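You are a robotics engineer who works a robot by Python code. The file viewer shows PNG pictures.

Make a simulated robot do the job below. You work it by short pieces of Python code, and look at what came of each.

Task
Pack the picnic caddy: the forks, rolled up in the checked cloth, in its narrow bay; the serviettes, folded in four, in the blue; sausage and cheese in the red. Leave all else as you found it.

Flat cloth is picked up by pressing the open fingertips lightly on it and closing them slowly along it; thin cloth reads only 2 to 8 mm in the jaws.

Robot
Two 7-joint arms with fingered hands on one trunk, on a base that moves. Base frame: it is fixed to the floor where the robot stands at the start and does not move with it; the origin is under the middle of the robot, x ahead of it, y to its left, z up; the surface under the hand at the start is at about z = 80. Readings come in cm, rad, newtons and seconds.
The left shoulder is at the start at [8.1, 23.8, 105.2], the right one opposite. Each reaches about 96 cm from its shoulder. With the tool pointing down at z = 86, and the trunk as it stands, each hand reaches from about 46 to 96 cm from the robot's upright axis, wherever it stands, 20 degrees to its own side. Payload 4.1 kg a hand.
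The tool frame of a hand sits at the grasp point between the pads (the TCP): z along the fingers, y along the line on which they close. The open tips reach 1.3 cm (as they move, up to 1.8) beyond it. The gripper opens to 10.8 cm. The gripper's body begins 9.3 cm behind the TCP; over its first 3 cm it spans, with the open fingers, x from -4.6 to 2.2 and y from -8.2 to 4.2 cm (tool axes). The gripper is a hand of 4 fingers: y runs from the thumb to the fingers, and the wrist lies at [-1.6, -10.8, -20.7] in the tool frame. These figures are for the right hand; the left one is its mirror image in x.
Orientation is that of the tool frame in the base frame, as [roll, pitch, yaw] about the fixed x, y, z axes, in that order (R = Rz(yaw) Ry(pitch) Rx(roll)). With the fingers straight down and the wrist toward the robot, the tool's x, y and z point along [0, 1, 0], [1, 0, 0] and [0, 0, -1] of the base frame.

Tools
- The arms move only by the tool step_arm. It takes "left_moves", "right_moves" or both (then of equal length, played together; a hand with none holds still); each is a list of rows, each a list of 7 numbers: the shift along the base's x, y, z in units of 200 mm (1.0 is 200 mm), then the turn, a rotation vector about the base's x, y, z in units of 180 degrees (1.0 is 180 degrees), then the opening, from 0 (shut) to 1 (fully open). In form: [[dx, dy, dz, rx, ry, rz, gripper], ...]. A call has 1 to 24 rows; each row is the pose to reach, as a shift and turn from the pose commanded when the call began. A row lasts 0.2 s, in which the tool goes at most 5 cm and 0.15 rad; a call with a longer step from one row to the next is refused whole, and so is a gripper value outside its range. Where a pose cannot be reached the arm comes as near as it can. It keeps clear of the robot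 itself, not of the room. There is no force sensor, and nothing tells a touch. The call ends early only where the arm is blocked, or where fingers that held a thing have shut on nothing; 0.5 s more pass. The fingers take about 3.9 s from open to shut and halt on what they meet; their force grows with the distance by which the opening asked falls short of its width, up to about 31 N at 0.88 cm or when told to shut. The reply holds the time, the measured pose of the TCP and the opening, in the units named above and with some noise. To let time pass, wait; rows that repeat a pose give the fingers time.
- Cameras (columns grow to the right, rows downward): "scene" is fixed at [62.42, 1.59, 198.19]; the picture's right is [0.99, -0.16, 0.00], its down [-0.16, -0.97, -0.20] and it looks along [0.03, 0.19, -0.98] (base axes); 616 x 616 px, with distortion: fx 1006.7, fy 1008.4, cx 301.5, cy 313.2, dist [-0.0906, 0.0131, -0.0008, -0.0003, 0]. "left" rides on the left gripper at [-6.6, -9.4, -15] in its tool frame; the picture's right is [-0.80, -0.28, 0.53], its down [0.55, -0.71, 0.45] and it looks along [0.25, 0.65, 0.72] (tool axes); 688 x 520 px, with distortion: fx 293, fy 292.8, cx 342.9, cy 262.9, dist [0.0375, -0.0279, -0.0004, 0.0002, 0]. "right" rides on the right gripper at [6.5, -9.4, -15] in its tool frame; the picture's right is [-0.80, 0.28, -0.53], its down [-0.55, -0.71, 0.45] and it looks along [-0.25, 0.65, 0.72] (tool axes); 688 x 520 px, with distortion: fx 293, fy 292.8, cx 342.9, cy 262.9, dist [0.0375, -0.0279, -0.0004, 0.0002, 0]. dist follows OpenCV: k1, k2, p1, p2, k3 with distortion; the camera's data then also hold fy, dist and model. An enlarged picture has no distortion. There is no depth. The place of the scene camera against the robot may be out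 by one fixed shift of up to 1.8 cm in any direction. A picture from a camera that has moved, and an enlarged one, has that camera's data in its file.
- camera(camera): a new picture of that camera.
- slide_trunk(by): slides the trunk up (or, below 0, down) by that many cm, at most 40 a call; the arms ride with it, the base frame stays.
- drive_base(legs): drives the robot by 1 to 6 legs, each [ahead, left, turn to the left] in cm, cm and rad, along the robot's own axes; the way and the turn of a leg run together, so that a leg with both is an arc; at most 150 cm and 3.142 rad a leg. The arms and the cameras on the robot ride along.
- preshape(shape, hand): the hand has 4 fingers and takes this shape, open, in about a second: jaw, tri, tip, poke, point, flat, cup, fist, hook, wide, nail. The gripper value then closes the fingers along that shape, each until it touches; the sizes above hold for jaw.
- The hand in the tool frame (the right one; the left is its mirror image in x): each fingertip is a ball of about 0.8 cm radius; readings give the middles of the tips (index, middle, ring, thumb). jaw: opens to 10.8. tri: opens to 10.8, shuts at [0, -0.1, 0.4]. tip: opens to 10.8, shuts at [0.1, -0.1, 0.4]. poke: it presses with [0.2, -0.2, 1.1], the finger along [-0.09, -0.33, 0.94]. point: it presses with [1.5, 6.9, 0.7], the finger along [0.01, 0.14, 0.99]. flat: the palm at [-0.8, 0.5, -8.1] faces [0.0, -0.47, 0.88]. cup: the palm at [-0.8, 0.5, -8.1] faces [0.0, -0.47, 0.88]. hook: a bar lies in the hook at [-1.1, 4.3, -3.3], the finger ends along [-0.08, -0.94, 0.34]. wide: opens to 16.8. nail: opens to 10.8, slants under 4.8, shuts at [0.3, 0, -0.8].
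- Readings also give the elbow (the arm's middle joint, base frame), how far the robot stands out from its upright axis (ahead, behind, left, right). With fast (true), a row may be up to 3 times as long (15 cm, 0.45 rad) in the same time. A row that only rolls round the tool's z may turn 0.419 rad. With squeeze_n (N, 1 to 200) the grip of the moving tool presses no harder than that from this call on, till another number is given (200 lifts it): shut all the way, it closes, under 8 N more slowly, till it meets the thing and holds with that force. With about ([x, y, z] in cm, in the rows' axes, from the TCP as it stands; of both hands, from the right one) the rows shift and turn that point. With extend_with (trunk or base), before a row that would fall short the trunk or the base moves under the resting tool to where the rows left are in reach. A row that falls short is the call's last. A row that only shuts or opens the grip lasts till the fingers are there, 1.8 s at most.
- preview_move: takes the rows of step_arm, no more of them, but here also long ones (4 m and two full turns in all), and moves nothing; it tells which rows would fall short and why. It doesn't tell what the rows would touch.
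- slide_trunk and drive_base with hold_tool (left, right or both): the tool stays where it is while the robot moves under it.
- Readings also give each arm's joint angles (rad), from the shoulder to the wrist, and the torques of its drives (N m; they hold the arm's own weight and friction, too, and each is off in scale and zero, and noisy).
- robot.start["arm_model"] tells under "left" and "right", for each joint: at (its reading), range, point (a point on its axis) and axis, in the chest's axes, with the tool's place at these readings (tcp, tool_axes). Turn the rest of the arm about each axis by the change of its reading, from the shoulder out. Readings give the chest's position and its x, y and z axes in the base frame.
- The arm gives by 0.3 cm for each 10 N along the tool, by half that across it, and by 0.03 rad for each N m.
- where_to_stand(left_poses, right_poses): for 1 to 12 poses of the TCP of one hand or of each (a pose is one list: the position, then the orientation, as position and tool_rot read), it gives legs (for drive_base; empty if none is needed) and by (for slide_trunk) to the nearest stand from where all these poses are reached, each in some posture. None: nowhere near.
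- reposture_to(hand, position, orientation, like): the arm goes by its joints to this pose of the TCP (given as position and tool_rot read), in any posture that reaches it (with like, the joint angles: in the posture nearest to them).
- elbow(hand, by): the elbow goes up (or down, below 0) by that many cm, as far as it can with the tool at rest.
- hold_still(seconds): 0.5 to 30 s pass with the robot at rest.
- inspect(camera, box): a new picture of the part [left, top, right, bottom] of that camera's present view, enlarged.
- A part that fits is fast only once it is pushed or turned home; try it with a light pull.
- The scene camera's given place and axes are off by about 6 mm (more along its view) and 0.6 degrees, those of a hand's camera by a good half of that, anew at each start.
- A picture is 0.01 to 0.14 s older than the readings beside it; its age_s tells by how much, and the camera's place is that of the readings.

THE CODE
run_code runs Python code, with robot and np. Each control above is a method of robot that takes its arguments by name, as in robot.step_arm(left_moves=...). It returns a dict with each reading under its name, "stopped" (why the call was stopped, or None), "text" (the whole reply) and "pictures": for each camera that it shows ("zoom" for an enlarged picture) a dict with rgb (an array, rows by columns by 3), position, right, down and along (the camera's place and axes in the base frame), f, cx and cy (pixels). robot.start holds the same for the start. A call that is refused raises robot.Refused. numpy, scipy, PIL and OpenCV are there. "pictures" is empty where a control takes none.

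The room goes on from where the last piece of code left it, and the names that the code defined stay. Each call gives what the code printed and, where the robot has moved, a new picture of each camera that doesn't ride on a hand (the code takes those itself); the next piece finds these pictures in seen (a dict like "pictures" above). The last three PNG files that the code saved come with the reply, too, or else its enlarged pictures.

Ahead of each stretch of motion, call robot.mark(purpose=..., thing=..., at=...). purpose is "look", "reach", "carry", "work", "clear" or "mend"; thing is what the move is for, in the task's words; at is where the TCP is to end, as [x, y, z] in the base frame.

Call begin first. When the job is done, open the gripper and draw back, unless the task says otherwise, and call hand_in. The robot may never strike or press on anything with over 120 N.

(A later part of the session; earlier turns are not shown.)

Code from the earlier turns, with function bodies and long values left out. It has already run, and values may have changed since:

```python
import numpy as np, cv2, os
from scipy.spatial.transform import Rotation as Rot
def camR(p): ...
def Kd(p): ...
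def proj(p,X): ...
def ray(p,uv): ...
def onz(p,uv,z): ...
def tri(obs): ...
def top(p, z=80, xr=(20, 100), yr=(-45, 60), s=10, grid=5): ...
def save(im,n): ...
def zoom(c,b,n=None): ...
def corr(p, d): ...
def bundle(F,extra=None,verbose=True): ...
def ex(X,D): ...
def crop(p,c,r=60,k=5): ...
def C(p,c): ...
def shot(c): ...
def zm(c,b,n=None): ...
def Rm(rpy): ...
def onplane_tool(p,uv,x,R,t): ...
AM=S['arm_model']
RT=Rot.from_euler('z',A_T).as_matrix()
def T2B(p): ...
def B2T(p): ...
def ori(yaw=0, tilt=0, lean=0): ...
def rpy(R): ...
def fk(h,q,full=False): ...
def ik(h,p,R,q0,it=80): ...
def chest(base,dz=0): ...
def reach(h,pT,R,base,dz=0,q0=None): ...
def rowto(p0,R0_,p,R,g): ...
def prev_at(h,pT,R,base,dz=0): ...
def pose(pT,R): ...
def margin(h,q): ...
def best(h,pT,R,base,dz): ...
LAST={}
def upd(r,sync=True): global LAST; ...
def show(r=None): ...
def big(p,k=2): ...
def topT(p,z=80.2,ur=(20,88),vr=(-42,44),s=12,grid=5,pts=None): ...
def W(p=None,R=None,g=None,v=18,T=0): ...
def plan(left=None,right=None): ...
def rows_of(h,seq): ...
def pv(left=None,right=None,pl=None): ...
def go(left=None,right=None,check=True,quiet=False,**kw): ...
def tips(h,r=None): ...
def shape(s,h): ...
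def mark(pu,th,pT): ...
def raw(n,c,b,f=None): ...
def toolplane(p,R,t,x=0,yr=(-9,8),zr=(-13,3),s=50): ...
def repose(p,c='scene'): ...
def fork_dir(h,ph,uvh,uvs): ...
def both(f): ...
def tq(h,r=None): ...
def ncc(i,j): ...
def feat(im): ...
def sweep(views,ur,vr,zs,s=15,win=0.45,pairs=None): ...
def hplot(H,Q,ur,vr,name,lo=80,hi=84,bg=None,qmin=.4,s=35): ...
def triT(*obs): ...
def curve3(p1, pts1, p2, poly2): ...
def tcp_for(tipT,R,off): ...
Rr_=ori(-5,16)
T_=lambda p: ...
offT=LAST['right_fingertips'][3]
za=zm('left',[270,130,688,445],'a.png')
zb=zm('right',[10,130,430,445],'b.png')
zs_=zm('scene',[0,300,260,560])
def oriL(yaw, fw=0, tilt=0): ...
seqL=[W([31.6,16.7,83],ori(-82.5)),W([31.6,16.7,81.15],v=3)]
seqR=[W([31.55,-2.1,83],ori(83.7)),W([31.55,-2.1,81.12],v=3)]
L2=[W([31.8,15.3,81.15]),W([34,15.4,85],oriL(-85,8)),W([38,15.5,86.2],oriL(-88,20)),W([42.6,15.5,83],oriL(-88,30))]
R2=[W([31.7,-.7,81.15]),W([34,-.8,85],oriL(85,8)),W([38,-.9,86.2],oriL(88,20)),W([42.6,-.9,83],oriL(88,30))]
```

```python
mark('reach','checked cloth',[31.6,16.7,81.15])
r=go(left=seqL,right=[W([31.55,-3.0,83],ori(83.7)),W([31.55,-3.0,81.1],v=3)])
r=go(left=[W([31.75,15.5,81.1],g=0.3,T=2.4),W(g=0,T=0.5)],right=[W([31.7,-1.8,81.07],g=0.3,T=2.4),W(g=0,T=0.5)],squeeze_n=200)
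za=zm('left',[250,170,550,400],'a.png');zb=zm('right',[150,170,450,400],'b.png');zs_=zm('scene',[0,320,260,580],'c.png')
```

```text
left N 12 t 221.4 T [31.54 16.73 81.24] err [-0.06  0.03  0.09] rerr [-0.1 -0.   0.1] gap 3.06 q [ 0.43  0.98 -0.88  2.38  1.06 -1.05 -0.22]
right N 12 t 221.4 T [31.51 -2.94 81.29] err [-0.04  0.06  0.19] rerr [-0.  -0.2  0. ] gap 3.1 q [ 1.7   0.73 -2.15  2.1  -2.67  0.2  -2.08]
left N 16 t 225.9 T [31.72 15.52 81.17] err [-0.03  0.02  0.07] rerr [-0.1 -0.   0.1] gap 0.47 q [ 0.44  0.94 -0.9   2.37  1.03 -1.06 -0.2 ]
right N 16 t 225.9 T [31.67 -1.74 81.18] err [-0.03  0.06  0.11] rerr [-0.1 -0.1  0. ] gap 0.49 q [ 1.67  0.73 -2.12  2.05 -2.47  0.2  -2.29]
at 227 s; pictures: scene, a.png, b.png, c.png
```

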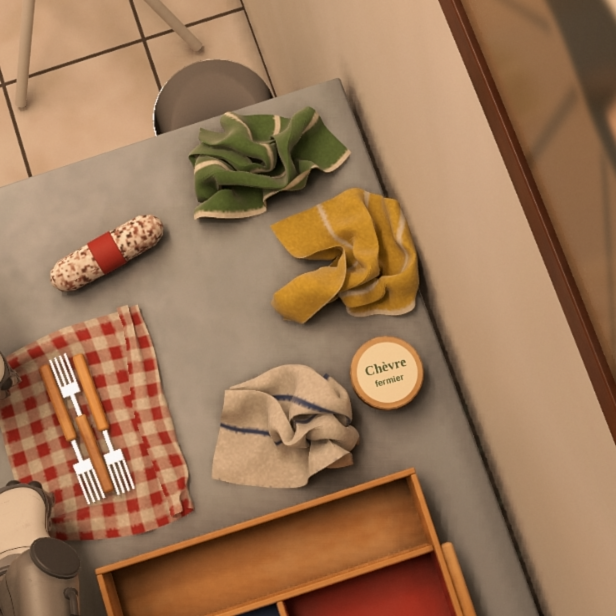

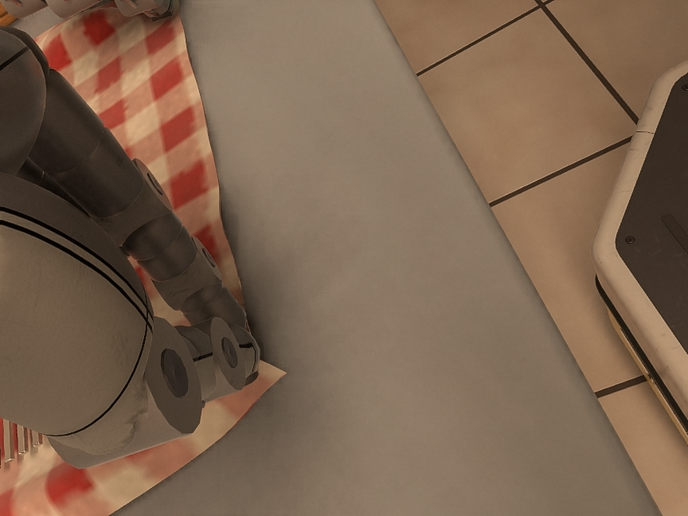

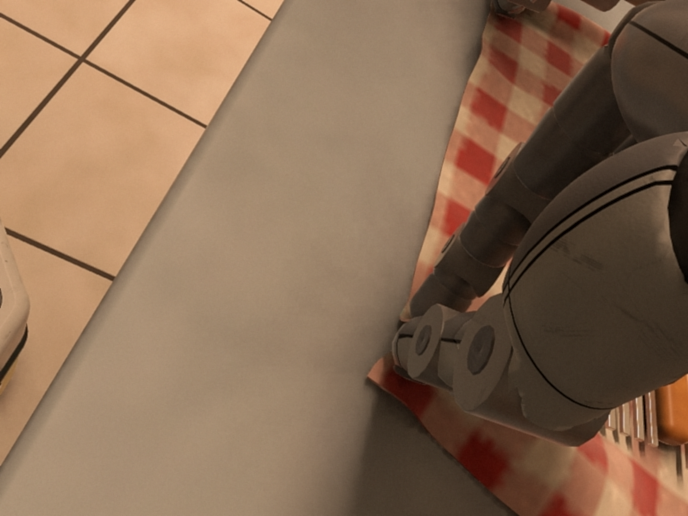

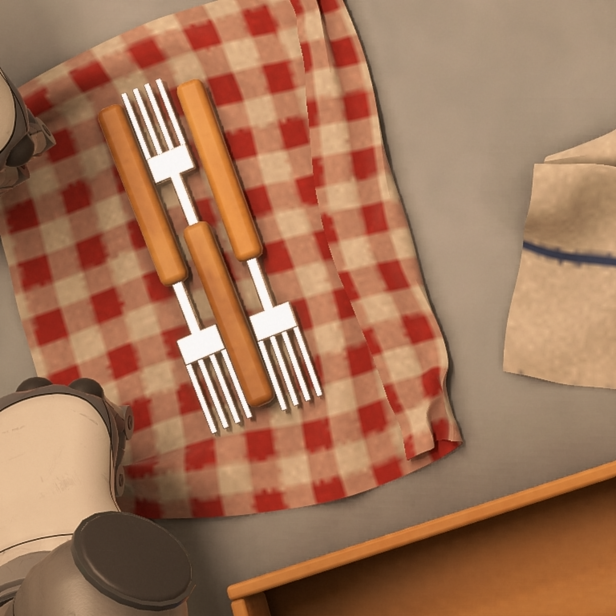

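```python
mark('work','checked cloth',[42.6,15.6,82.9])
r=go(left=[W([33.6,15.6,84.3],oriL(-84,6),v=6),W([37.5,15.7,85.8],oriL(-86,16),v=6),W([41,15.7,84.7],oriL(-88,26),v=6),W([42.6,15.7,82.95],oriL(-88,30),v=4)],
     right=[W([33.6,-1.9,84.3],oriL(85,6),v=6),W([37.5,-2,85.8],oriL(86,16),v=6),W([41,-2,84.7],oriL(88,26),v=6),W([42.7,-2,82.95],oriL(88,30),v=4)])
za=zm('left',[250,130,620,410],'a.png');zb=zm('right',[80,130,450,410],'b.png');zs_=zm('scene',[0,310,260,570],'c.png')
```

```text
left N 14 t 230.1 T [42.53 15.78 82.99] err [-0.07  0.08  0.04] rerr [0.  0.  0.1] gap 0.25 q [ 0.83  0.74 -0.85  1.62  1.85 -1.42 -0.53]
right N 14 t 230.1 T [42.68 -1.94 82.93] err [-0.02  0.06 -0.02] rerr [ 0.  -0.3  0. ] gap 0.21 q [ 1.81  0.34 -2.54  1.28 -2.61 -0.95 -1.6 ]
at 231 s; pictures: scene, a.png, b.png, c.png
```

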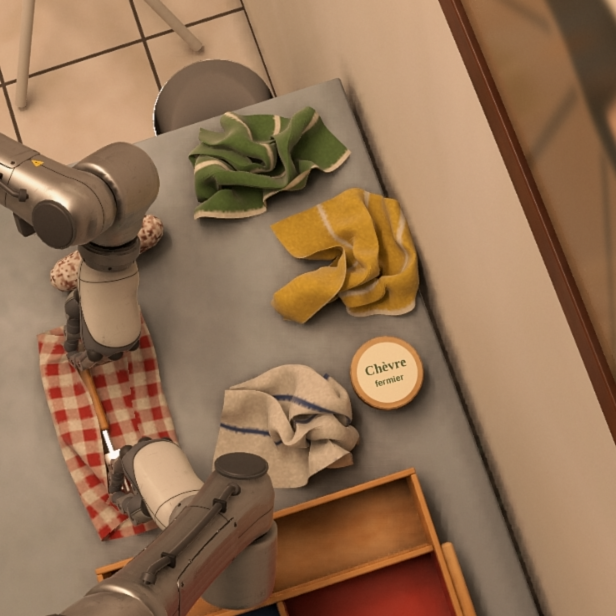

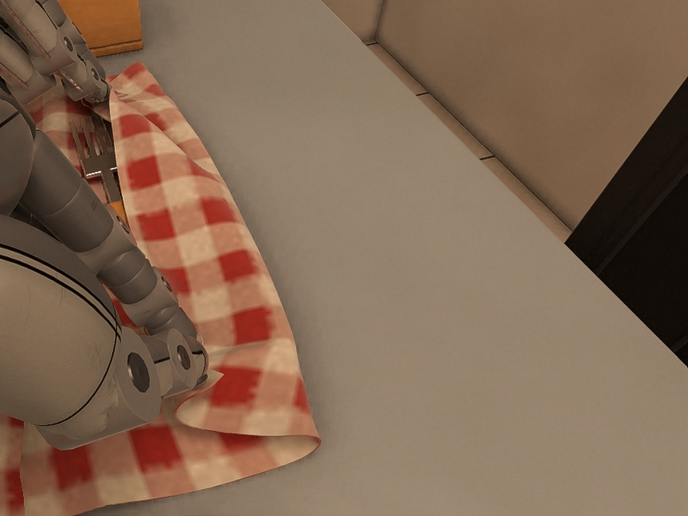

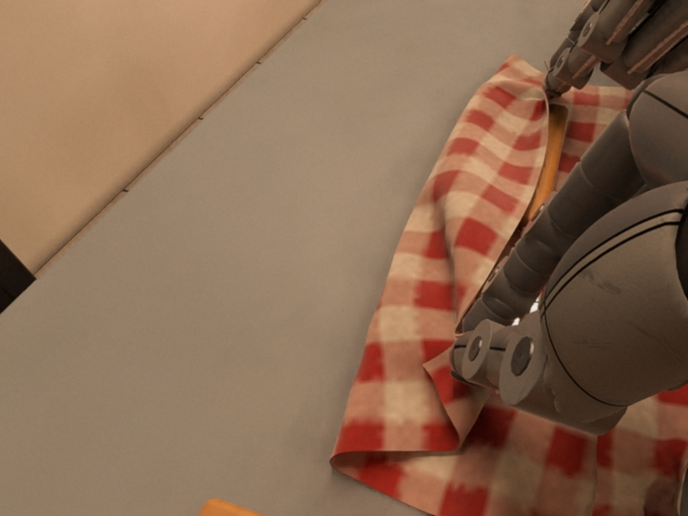

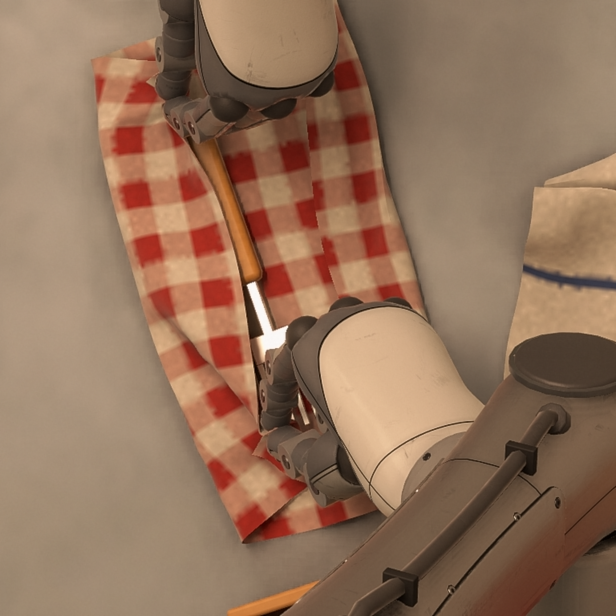

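```python
r=go(left=[W([44.5,15.9,82.8],v=3)],right=[W([44.7,-2.2,82.7],v=3)])
za=zm('left',[250,130,620,410],'a.png');zb=zm('right',[80,130,450,410],'b.png');zs_=zm('scene',[0,310,260,570])
save(topT(zs_,z=81.3,ur=(33,53),vr=(-9,22),s=35,grid=1),'c.png')
```

```text
left N 5 t 235.1 T [44.47 15.98 82.84] err [-0.03  0.08  0.04] rerr [0.  0.  0.1] gap 0.25 q [ 0.85  0.7  -0.85  1.53  1.85 -1.44 -0.57]
right N 5 t 235.1 T [44.71 -2.12 82.73] err [0.01 0.08 0.03] rerr [0.1 0.2 0.1] gap 0.21 q [ 1.77  0.32 -2.54  1.18 -2.63 -1.01 -1.56]
at 235 s; pictures: scene, a.png, b.png, c.png
```

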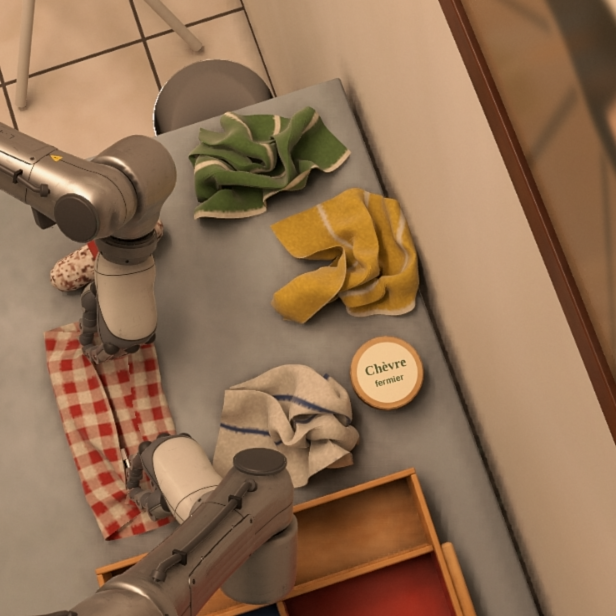

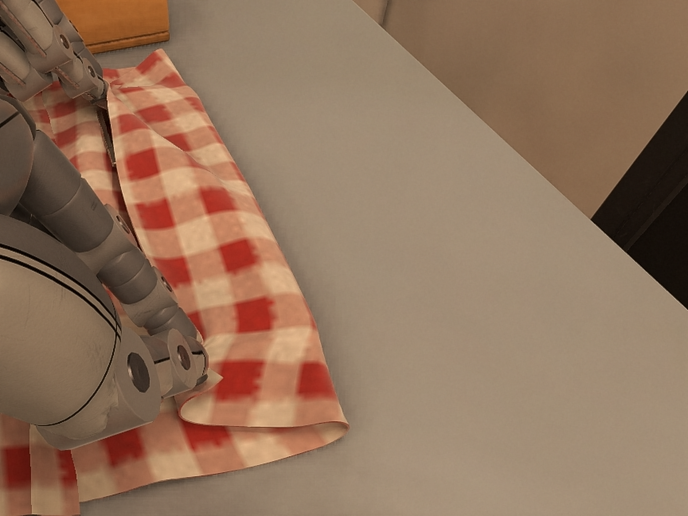

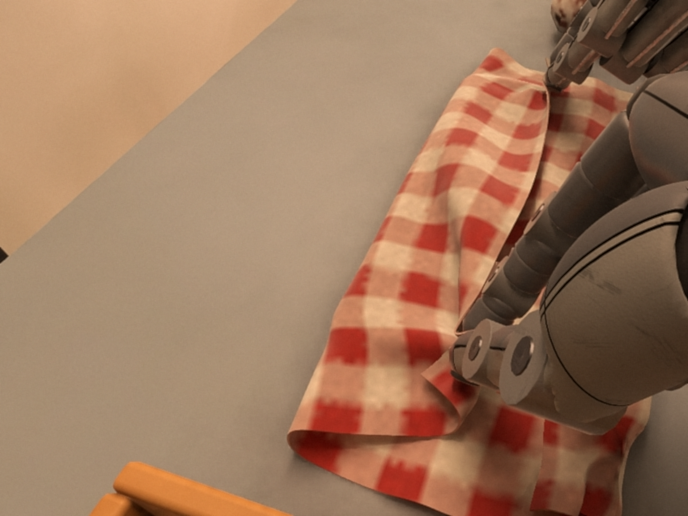

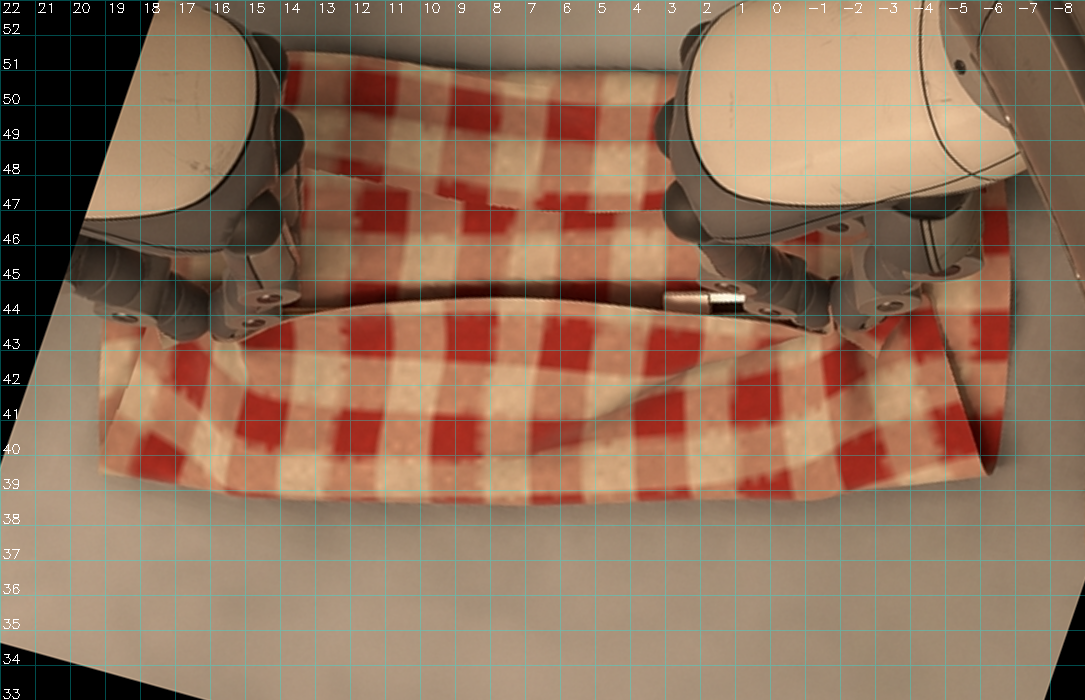

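```python
show()
ps=shot('scene'); pl=shot('left'); pr=shot('right')
save(topT(ps,80.3,(28,86),(-40,40),12,5),'a.png')
save(big(pl),'b.png'); save(big(pr),'c.png')
```

```text
t 235.1 stopped None base [-10.26, 1.27, 0.178] chest z 120.86
left T [44.47 15.98 82.84] rot [-3.121, 0.524, 0.211] gap 0.25 q [ 0.85  0.7  -0.85  1.53  1.85 -1.44 -0.57] elbow [ 27.  46. 104.]
right T [44.71 -2.12 82.73] rot [-3.123, -0.527, -3.011] gap 0.21 q [ 1.77  0.32 -2.54  1.18 -2.63 -1.01 -1.56] elbow [ 37. -18. 128.]
at 235 s; pictures: a.png, b.png, c.png
```

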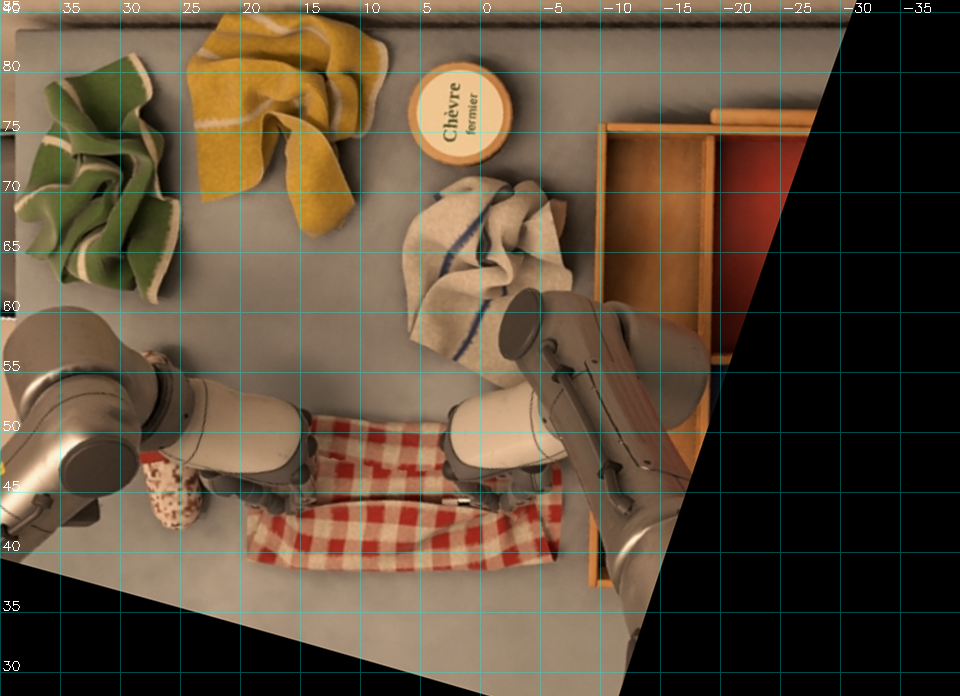

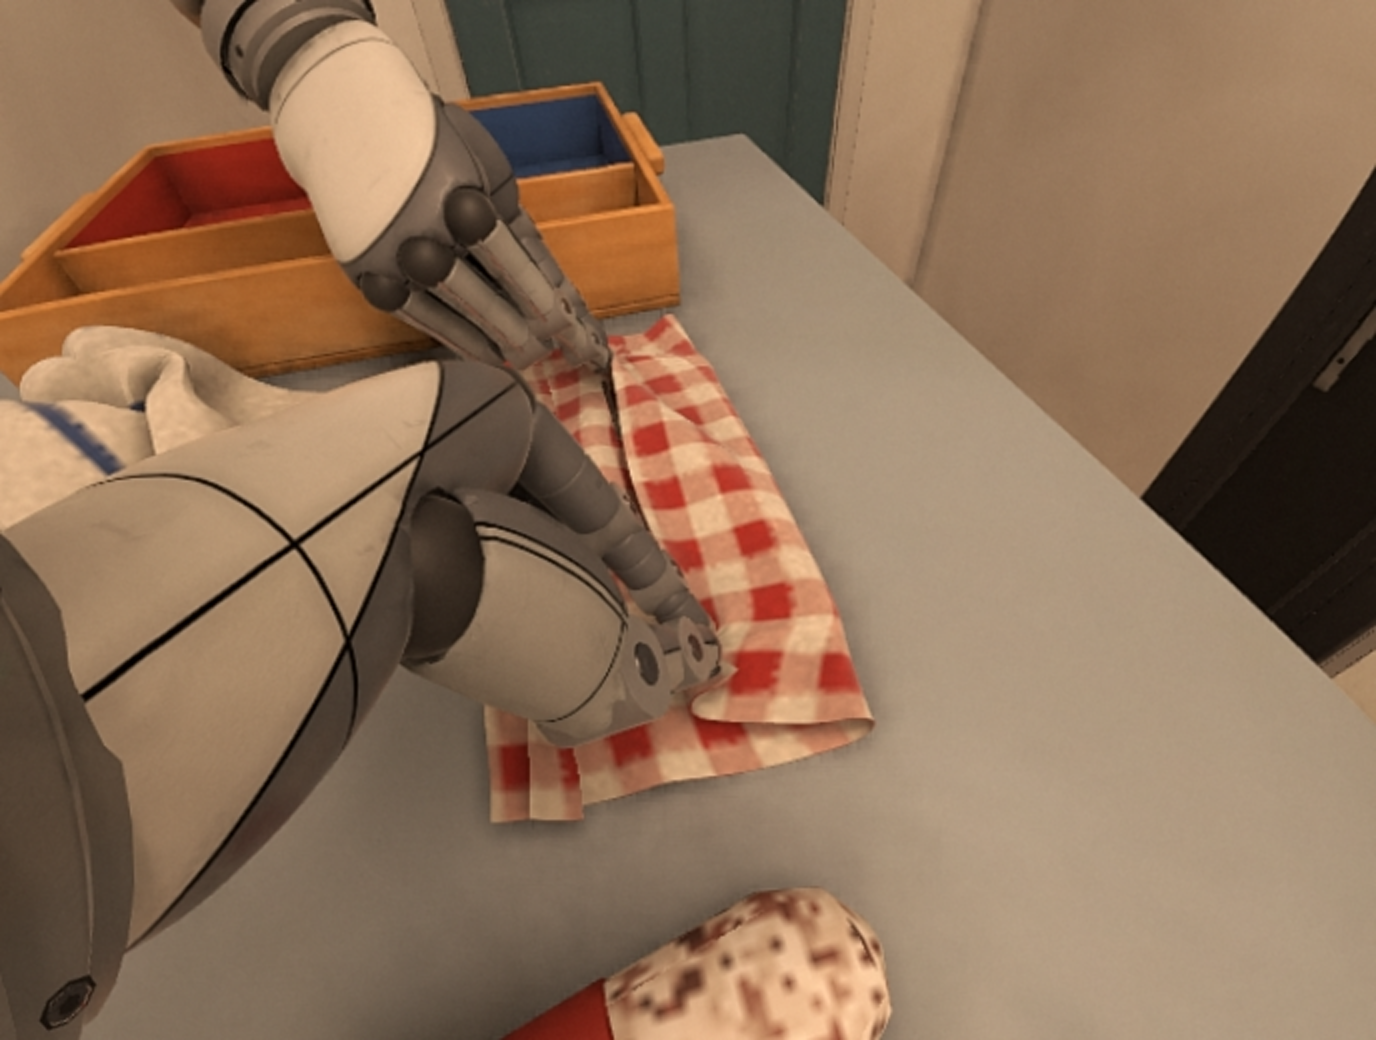

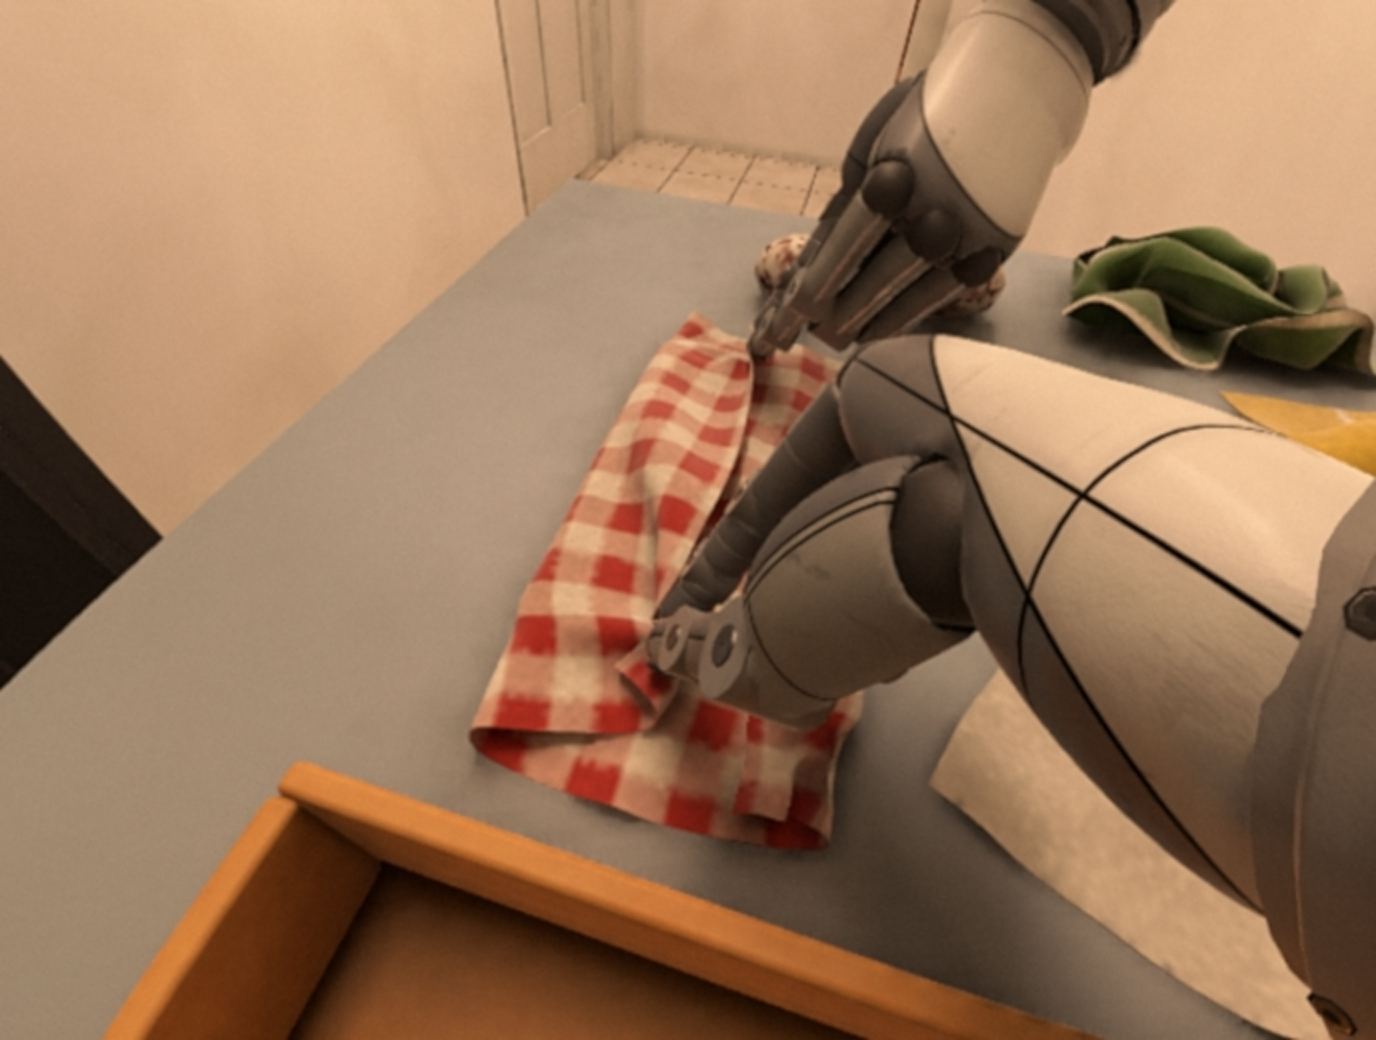

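```python
mark('clear','checked cloth',(48,17,87))
go(left=[W((44.5,15.9,82.8),oriL(-88,30),2.2,T=0.8),W((45.3,16.2,85.5),oriL(-88,25),2.6,v=8),W((48,17,88),oriL(-85,10),3,v=10)],
   right=[W((44.7,-2.2,82.7),oriL(88,30),2.2,T=0.8),W((45.4,-2.5,85.5),oriL(88,25),2.6,v=8),W((48,-3.5,88),oriL(85,10),3,v=10)])
ps=shot('scene'); pl=shot('left'); pr=shot('right')
save(topT(ps,80.3,(34,58),(-12,26),28,2),'a.png')
save(big(pl),'b.png'); save(big(pr),'c.png')
```

```text
left N 10 t 238.6 T [47.99 17.06 88.03] err [-0.01  0.06  0.03] rerr [-0.   0.2  0.3] gap 3.15 q [ 0.86  0.84 -0.81  1.81  1.66 -1.26 -0.5 ]
right N 10 t 238.6 T [47.97 -3.44 88.08] err [-0.03  0.06  0.08] rerr [-0. -0. -0.] gap 3.12 q [ 1.98  0.46 -2.53  1.48 -2.56 -0.65 -1.78]
at 239 s; pictures: scene, a.png, b.png, c.png
```

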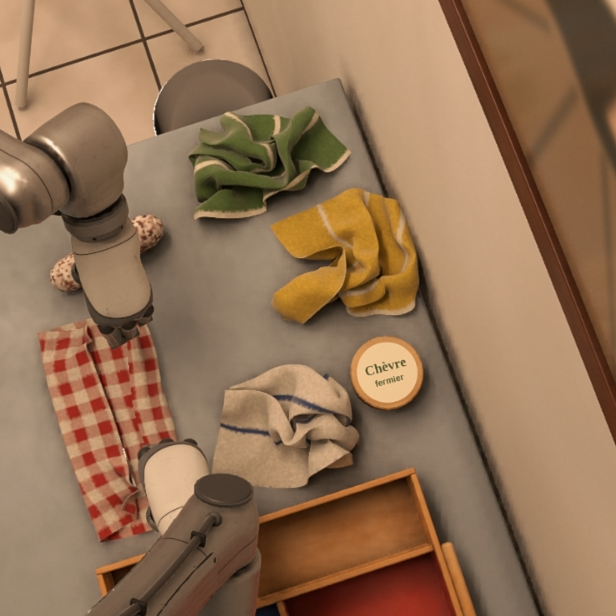

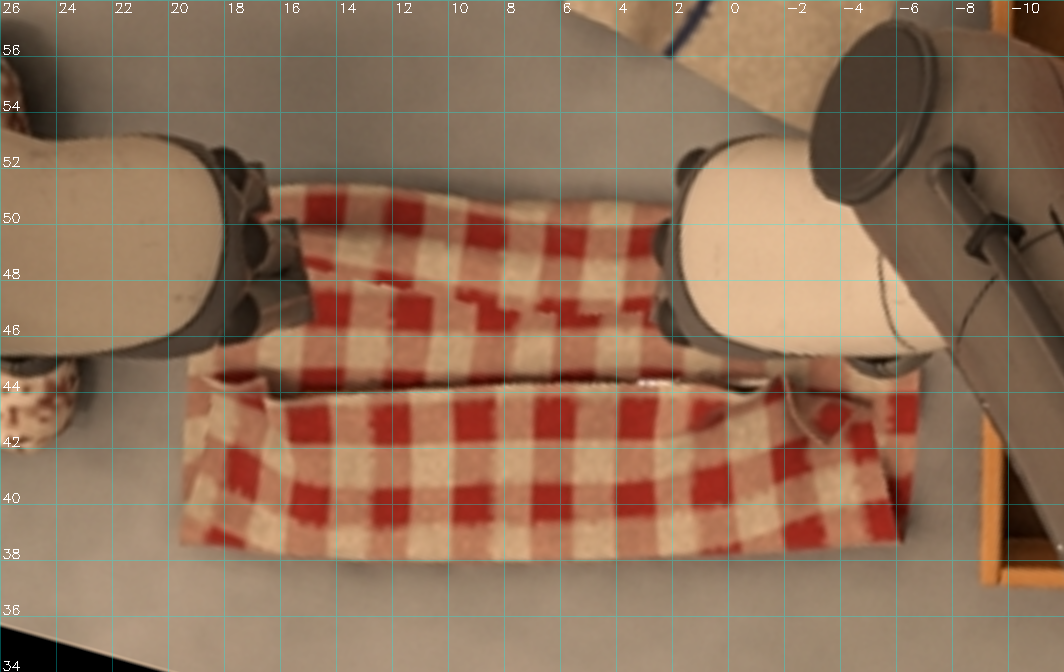

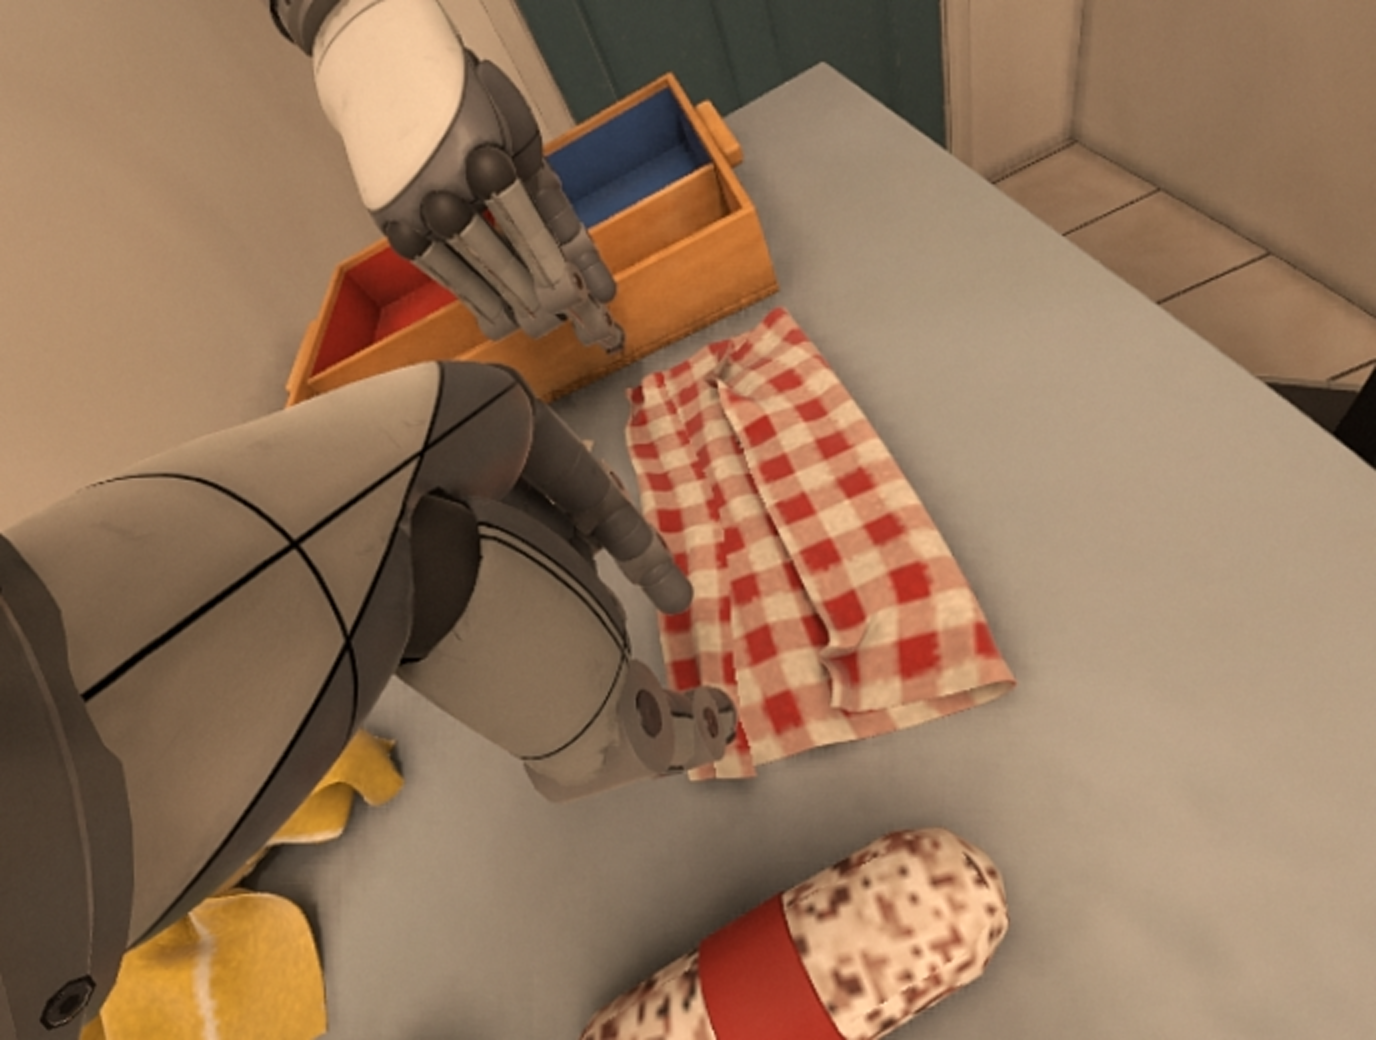

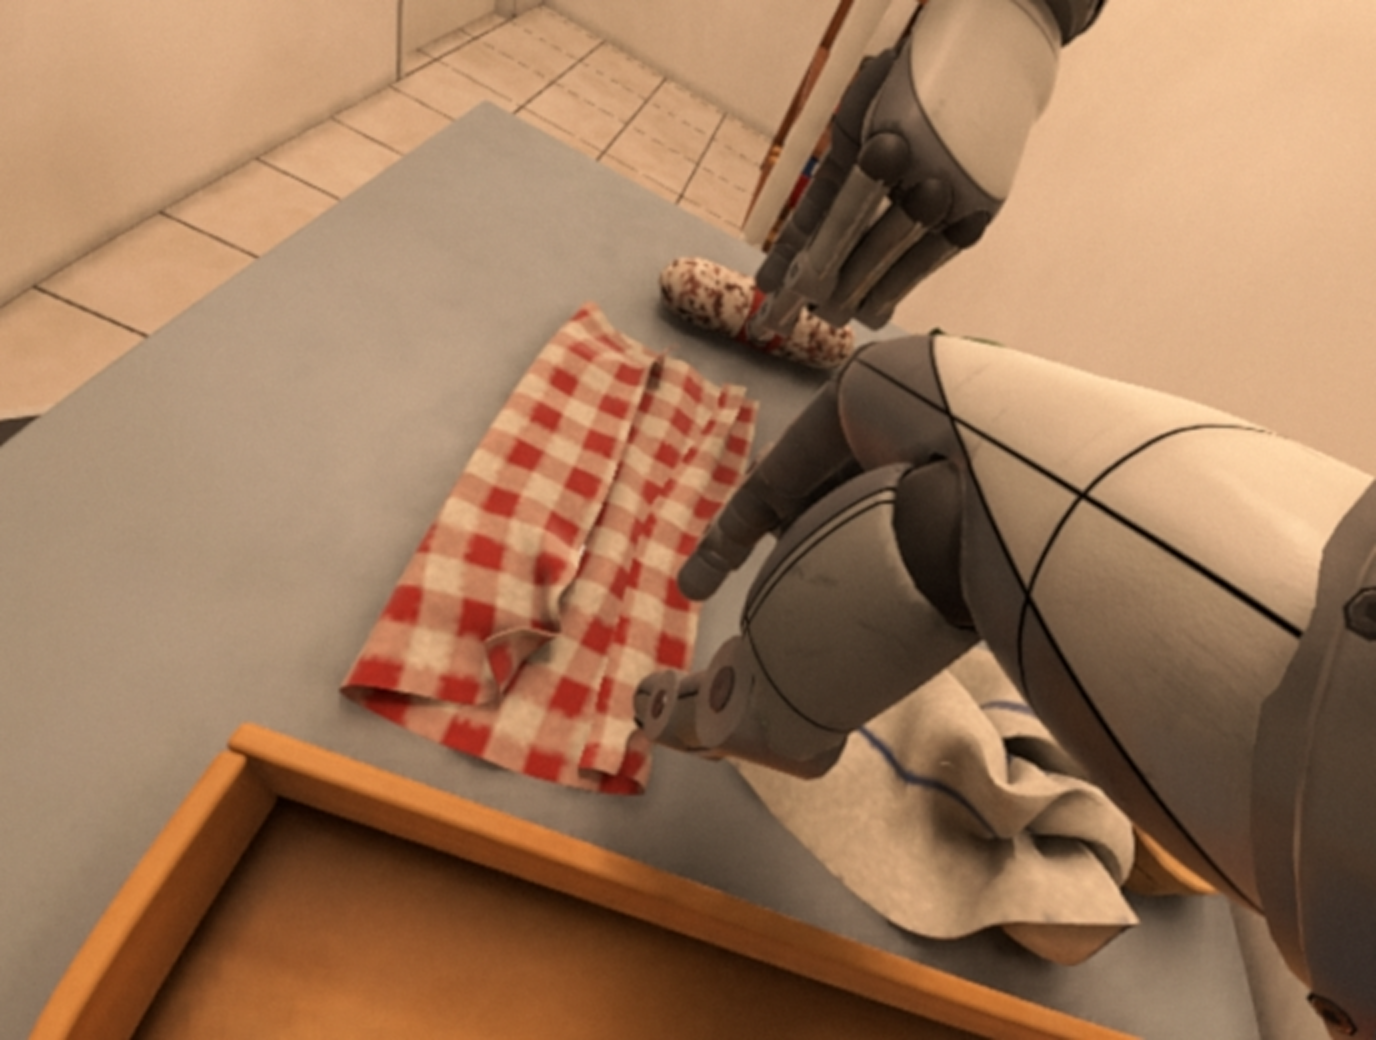

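```python
zl=zm('left',(310,290,450,400),'a.png')
zr=zm('right',(240,300,380,410),'b.png')
zr2=zm('right',(300,160,400,250)); zl2=zm('left',(295,160,385,250))
save(np.hstack([cv2.resize(zr2['rgb'],(700,630)),cv2.resize(zl2['rgb'],(630,630))]),'c.png')
```

```text
at 239 s; pictures: a.png, b.png, c.png
```

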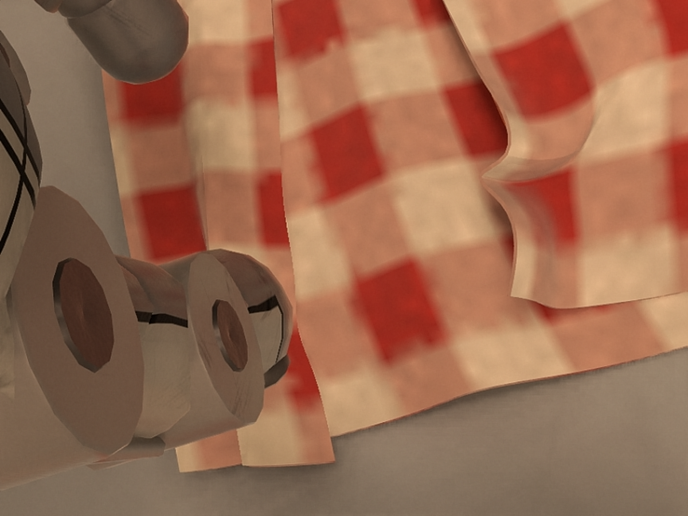

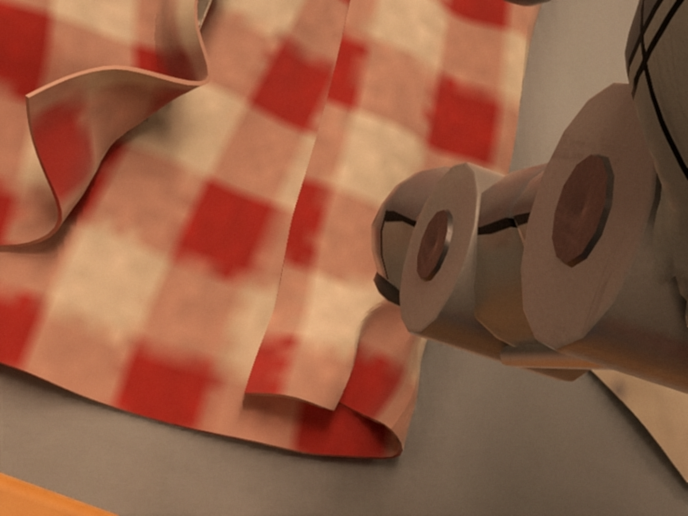

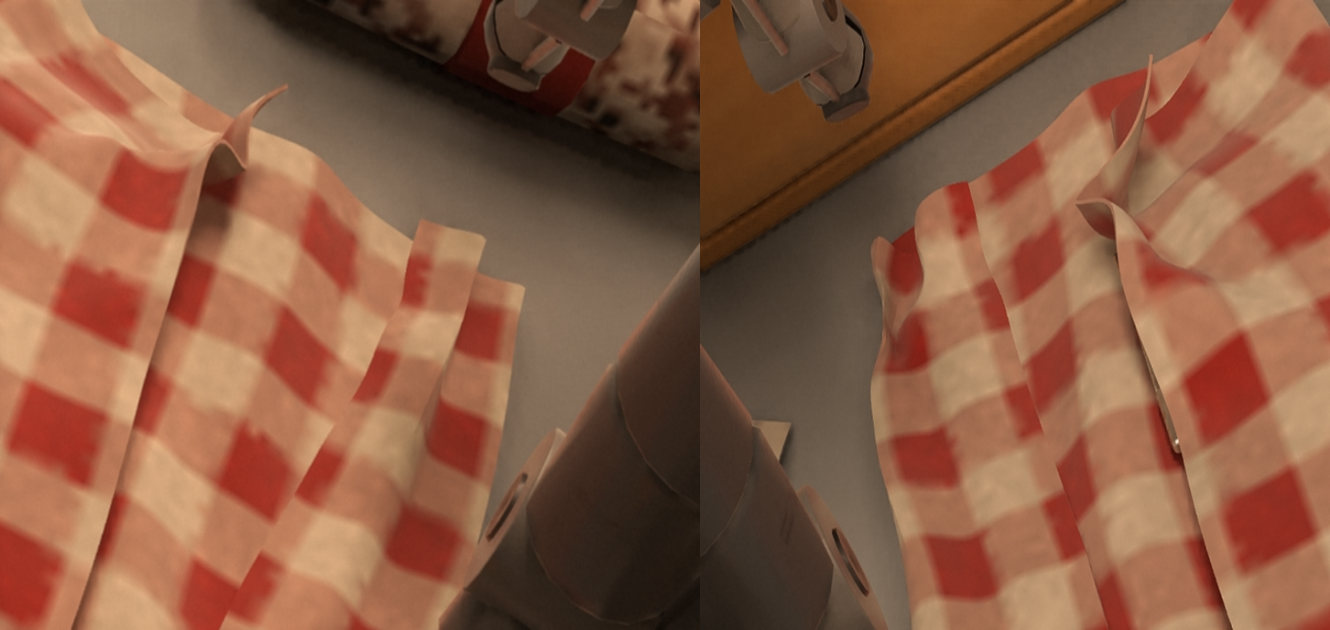

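```python
print(zr2['rgb'].shape, zl2['rgb'].shape)
h2,w2=zr2['rgb'].shape[:2]; h3,w3=zl2['rgb'].shape[:2]
R2=lambda x,y:(x*w2/700,y*h2/630)
L2=lambda x,y:((x-700)*w3/630,y*h3/630)
print('left corner',triT((zl,(333,462)),(zr2,R2(418,220))))
print('left z',triT((zl,(243,465)),(zr2,R2(486,238))))
print('left fold',triT((zl,(179,471)),(zr2,R2(524,287))))
print('right corner',triT((zr,(245,404)),(zl2,L2(968,182))))
print('right z',triT((zr,(335,410)),(zl2,L2(925,192))))
print('right fold top',triT((zr,(400,450)),(zl2,L2(880,240))))
save(np.vstack([topT(pr,80.5,(42,54),(-9,22),34,2),topT(pl,80.5,(42,54),(-9,22),34,2)]),'a.png')
zs=zm('scene',(20,300,220,560)); save(topT(zs,80.5,(36,54),(-9,22),34,2),'b.png')
```

```text
(516, 688, 3) (516, 688, 3)
left corner (array([48.63, 19.34, 80.6 ]), [0.15, 0.15])
left z (array([50.01, 19.1 , 81.23]), [0.09, 0.09])
left fold (array([51.19, 18.77, 80.96]), [0.1, 0.1])
right corner (array([47.43, -6.29, 80.67]), [0.09, 0.09])
right z (array([48.59, -6.08, 81.22]), [0.08, 0.08])
right fold top (array([50.  , -6.19, 80.76]), [0.02, 0.02])
at 239 s; pictures: a.png, b.png
```

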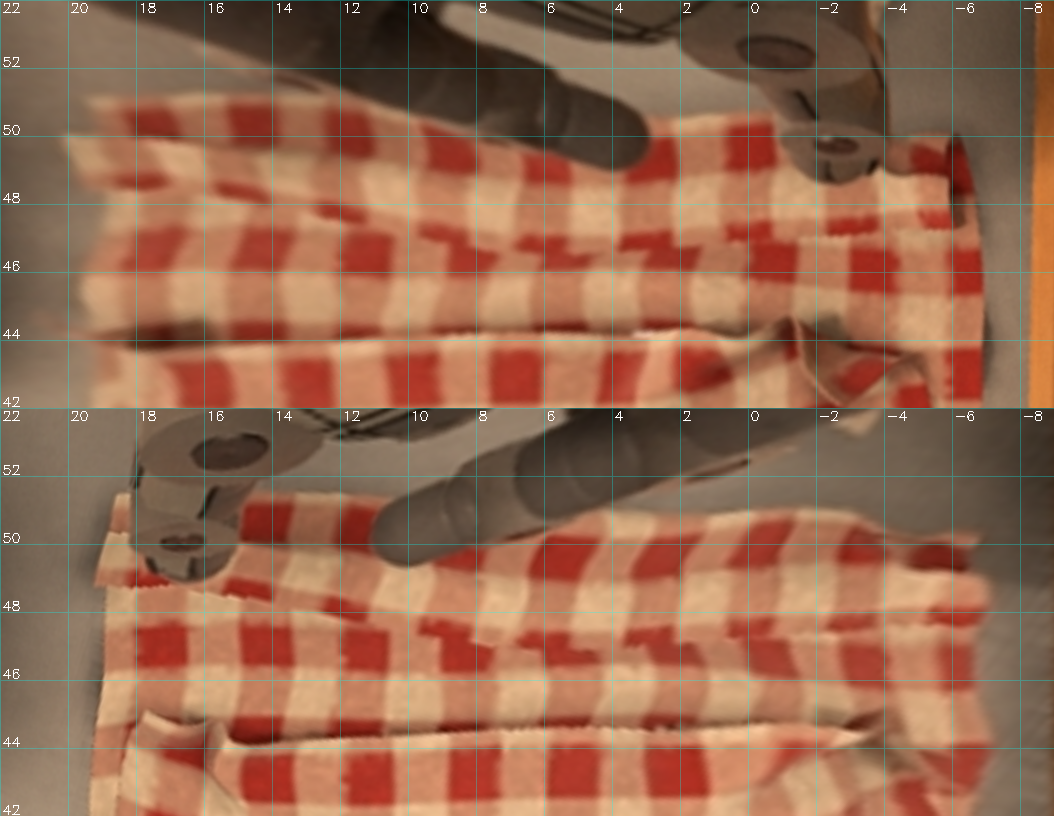

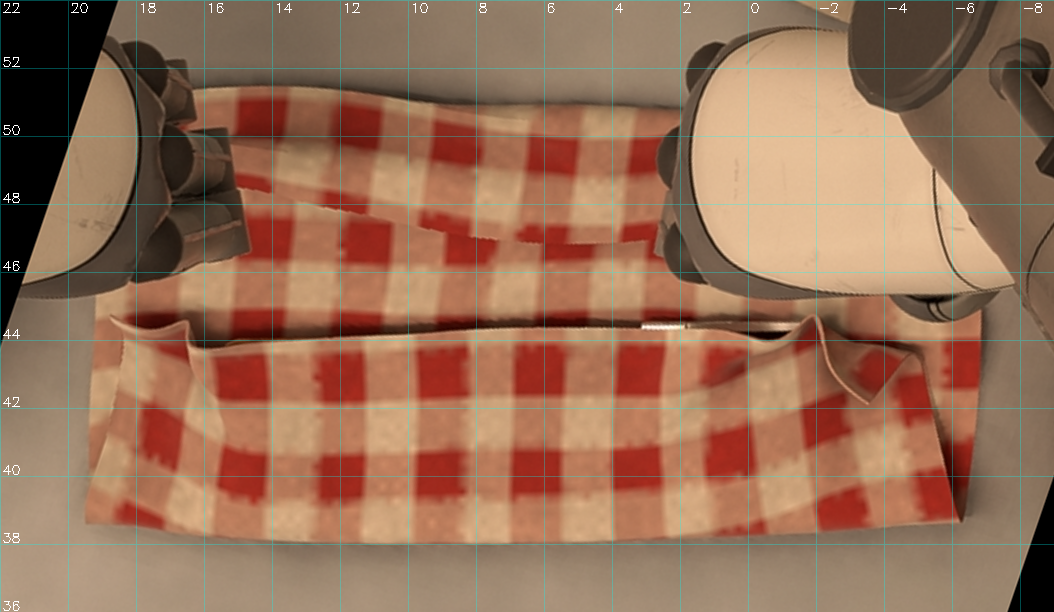

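```python
print(LAST['left_fingertips'],LAST['right_fingertips'])
L=[W((49.5,12,85),ori(-20),2.6),W((49.5,12,81.3)),W((45,12,87),ori(-20,10)),W((38,12,82.5),ori(-20,25))]
R=[W((49.1,0,85),ori(20),2.6),W((49.1,0,81.3)),W((45,0,87),ori(20,10)),W((38,0,82.5),ori(20,25))]
print(pv(left=L,right=R))
```

```text
[[-0.02, 2.24, 0.38], [0.84, -0.31, -5.14], [2.67, -0.79, -6.03], [0.06, -2.34, 0.32]] [[-0.03, 2.2, 0.46], [-0.93, -0.44, -5.05], [-2.71, -0.79, -5.96], [-0.13, -2.31, 0.3]]
(False, 17, 'right hand would fall short: row 16, 17 (row 16: joint 5 at its end (1 is at the shoulder); short by 3.0 cm and 0.087 rad; another posture of the arm reaches the last pose; with extend_with the robot looks for a place from which the rows are in reach)\nleft fingertips at the last pose, as now bent (base frame): [[37.6, 17.8, 83.1], [33.1, 19.5, 87.0], [32.7, 21.4, 87.6], [33.5, 18.6, 81.3]]\nright fingertips at the last pose, as now bent (base frame): [[39.3, 7.5, 83.1], [35.7, 4.3, 87.0], [35.9, 2.5, 87.6], [35.8, 5.4, 81.3]]')
at 239 s; pictures: scene
```

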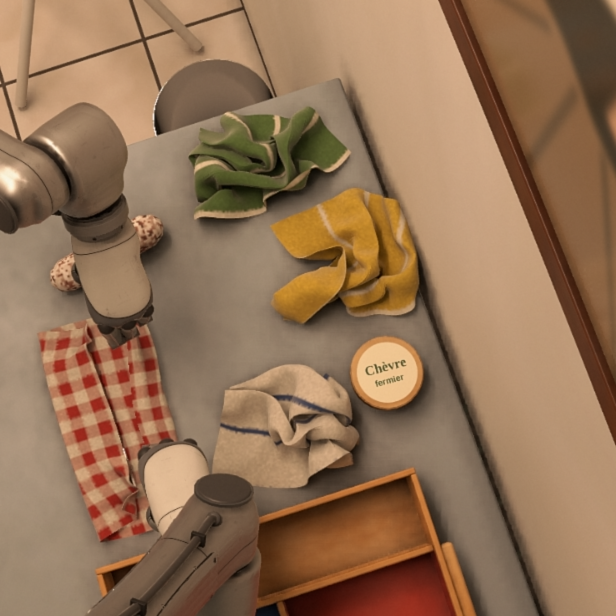

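```python
print(np.array(AM['right']['range']).round(2).tolist())
def chestpose():
    c=np.array(LAST['chest_position']) if 'chest_position' in LAST else None
    return c
print([k for k in LAST.keys()])
```

```text
[[-1.15, 2.97], [-0.4, 2.57], [-2.57, 2.57], [0.03, 2.51], [-2.86, 2.86], [-2.01, 2.01], [-3.0, 3.0]]
['stopped', 'text', 'time', 'left_position', 'left_tool_rot', 'left_finger_gap', 'left_shape', 'left_fingertips', 'left_joint angles', 'left_joint torques', 'left_elbow', 'right_position', 'right_tool_rot', 'right_finger_gap', 'right_shape', 'right_fingertips', 'right_joint angles', 'right_joint torques', 'right_elbow', "left joints allow a turn about the tool's z of", "right joints allow a turn about the tool's z of", 'trunk travel left (down, up)', 'robot x, y, heading', 'stands out', 'chest position', 'chest axes', 'pictures']
at 239 s; pictures: none, as the robot has not moved
```

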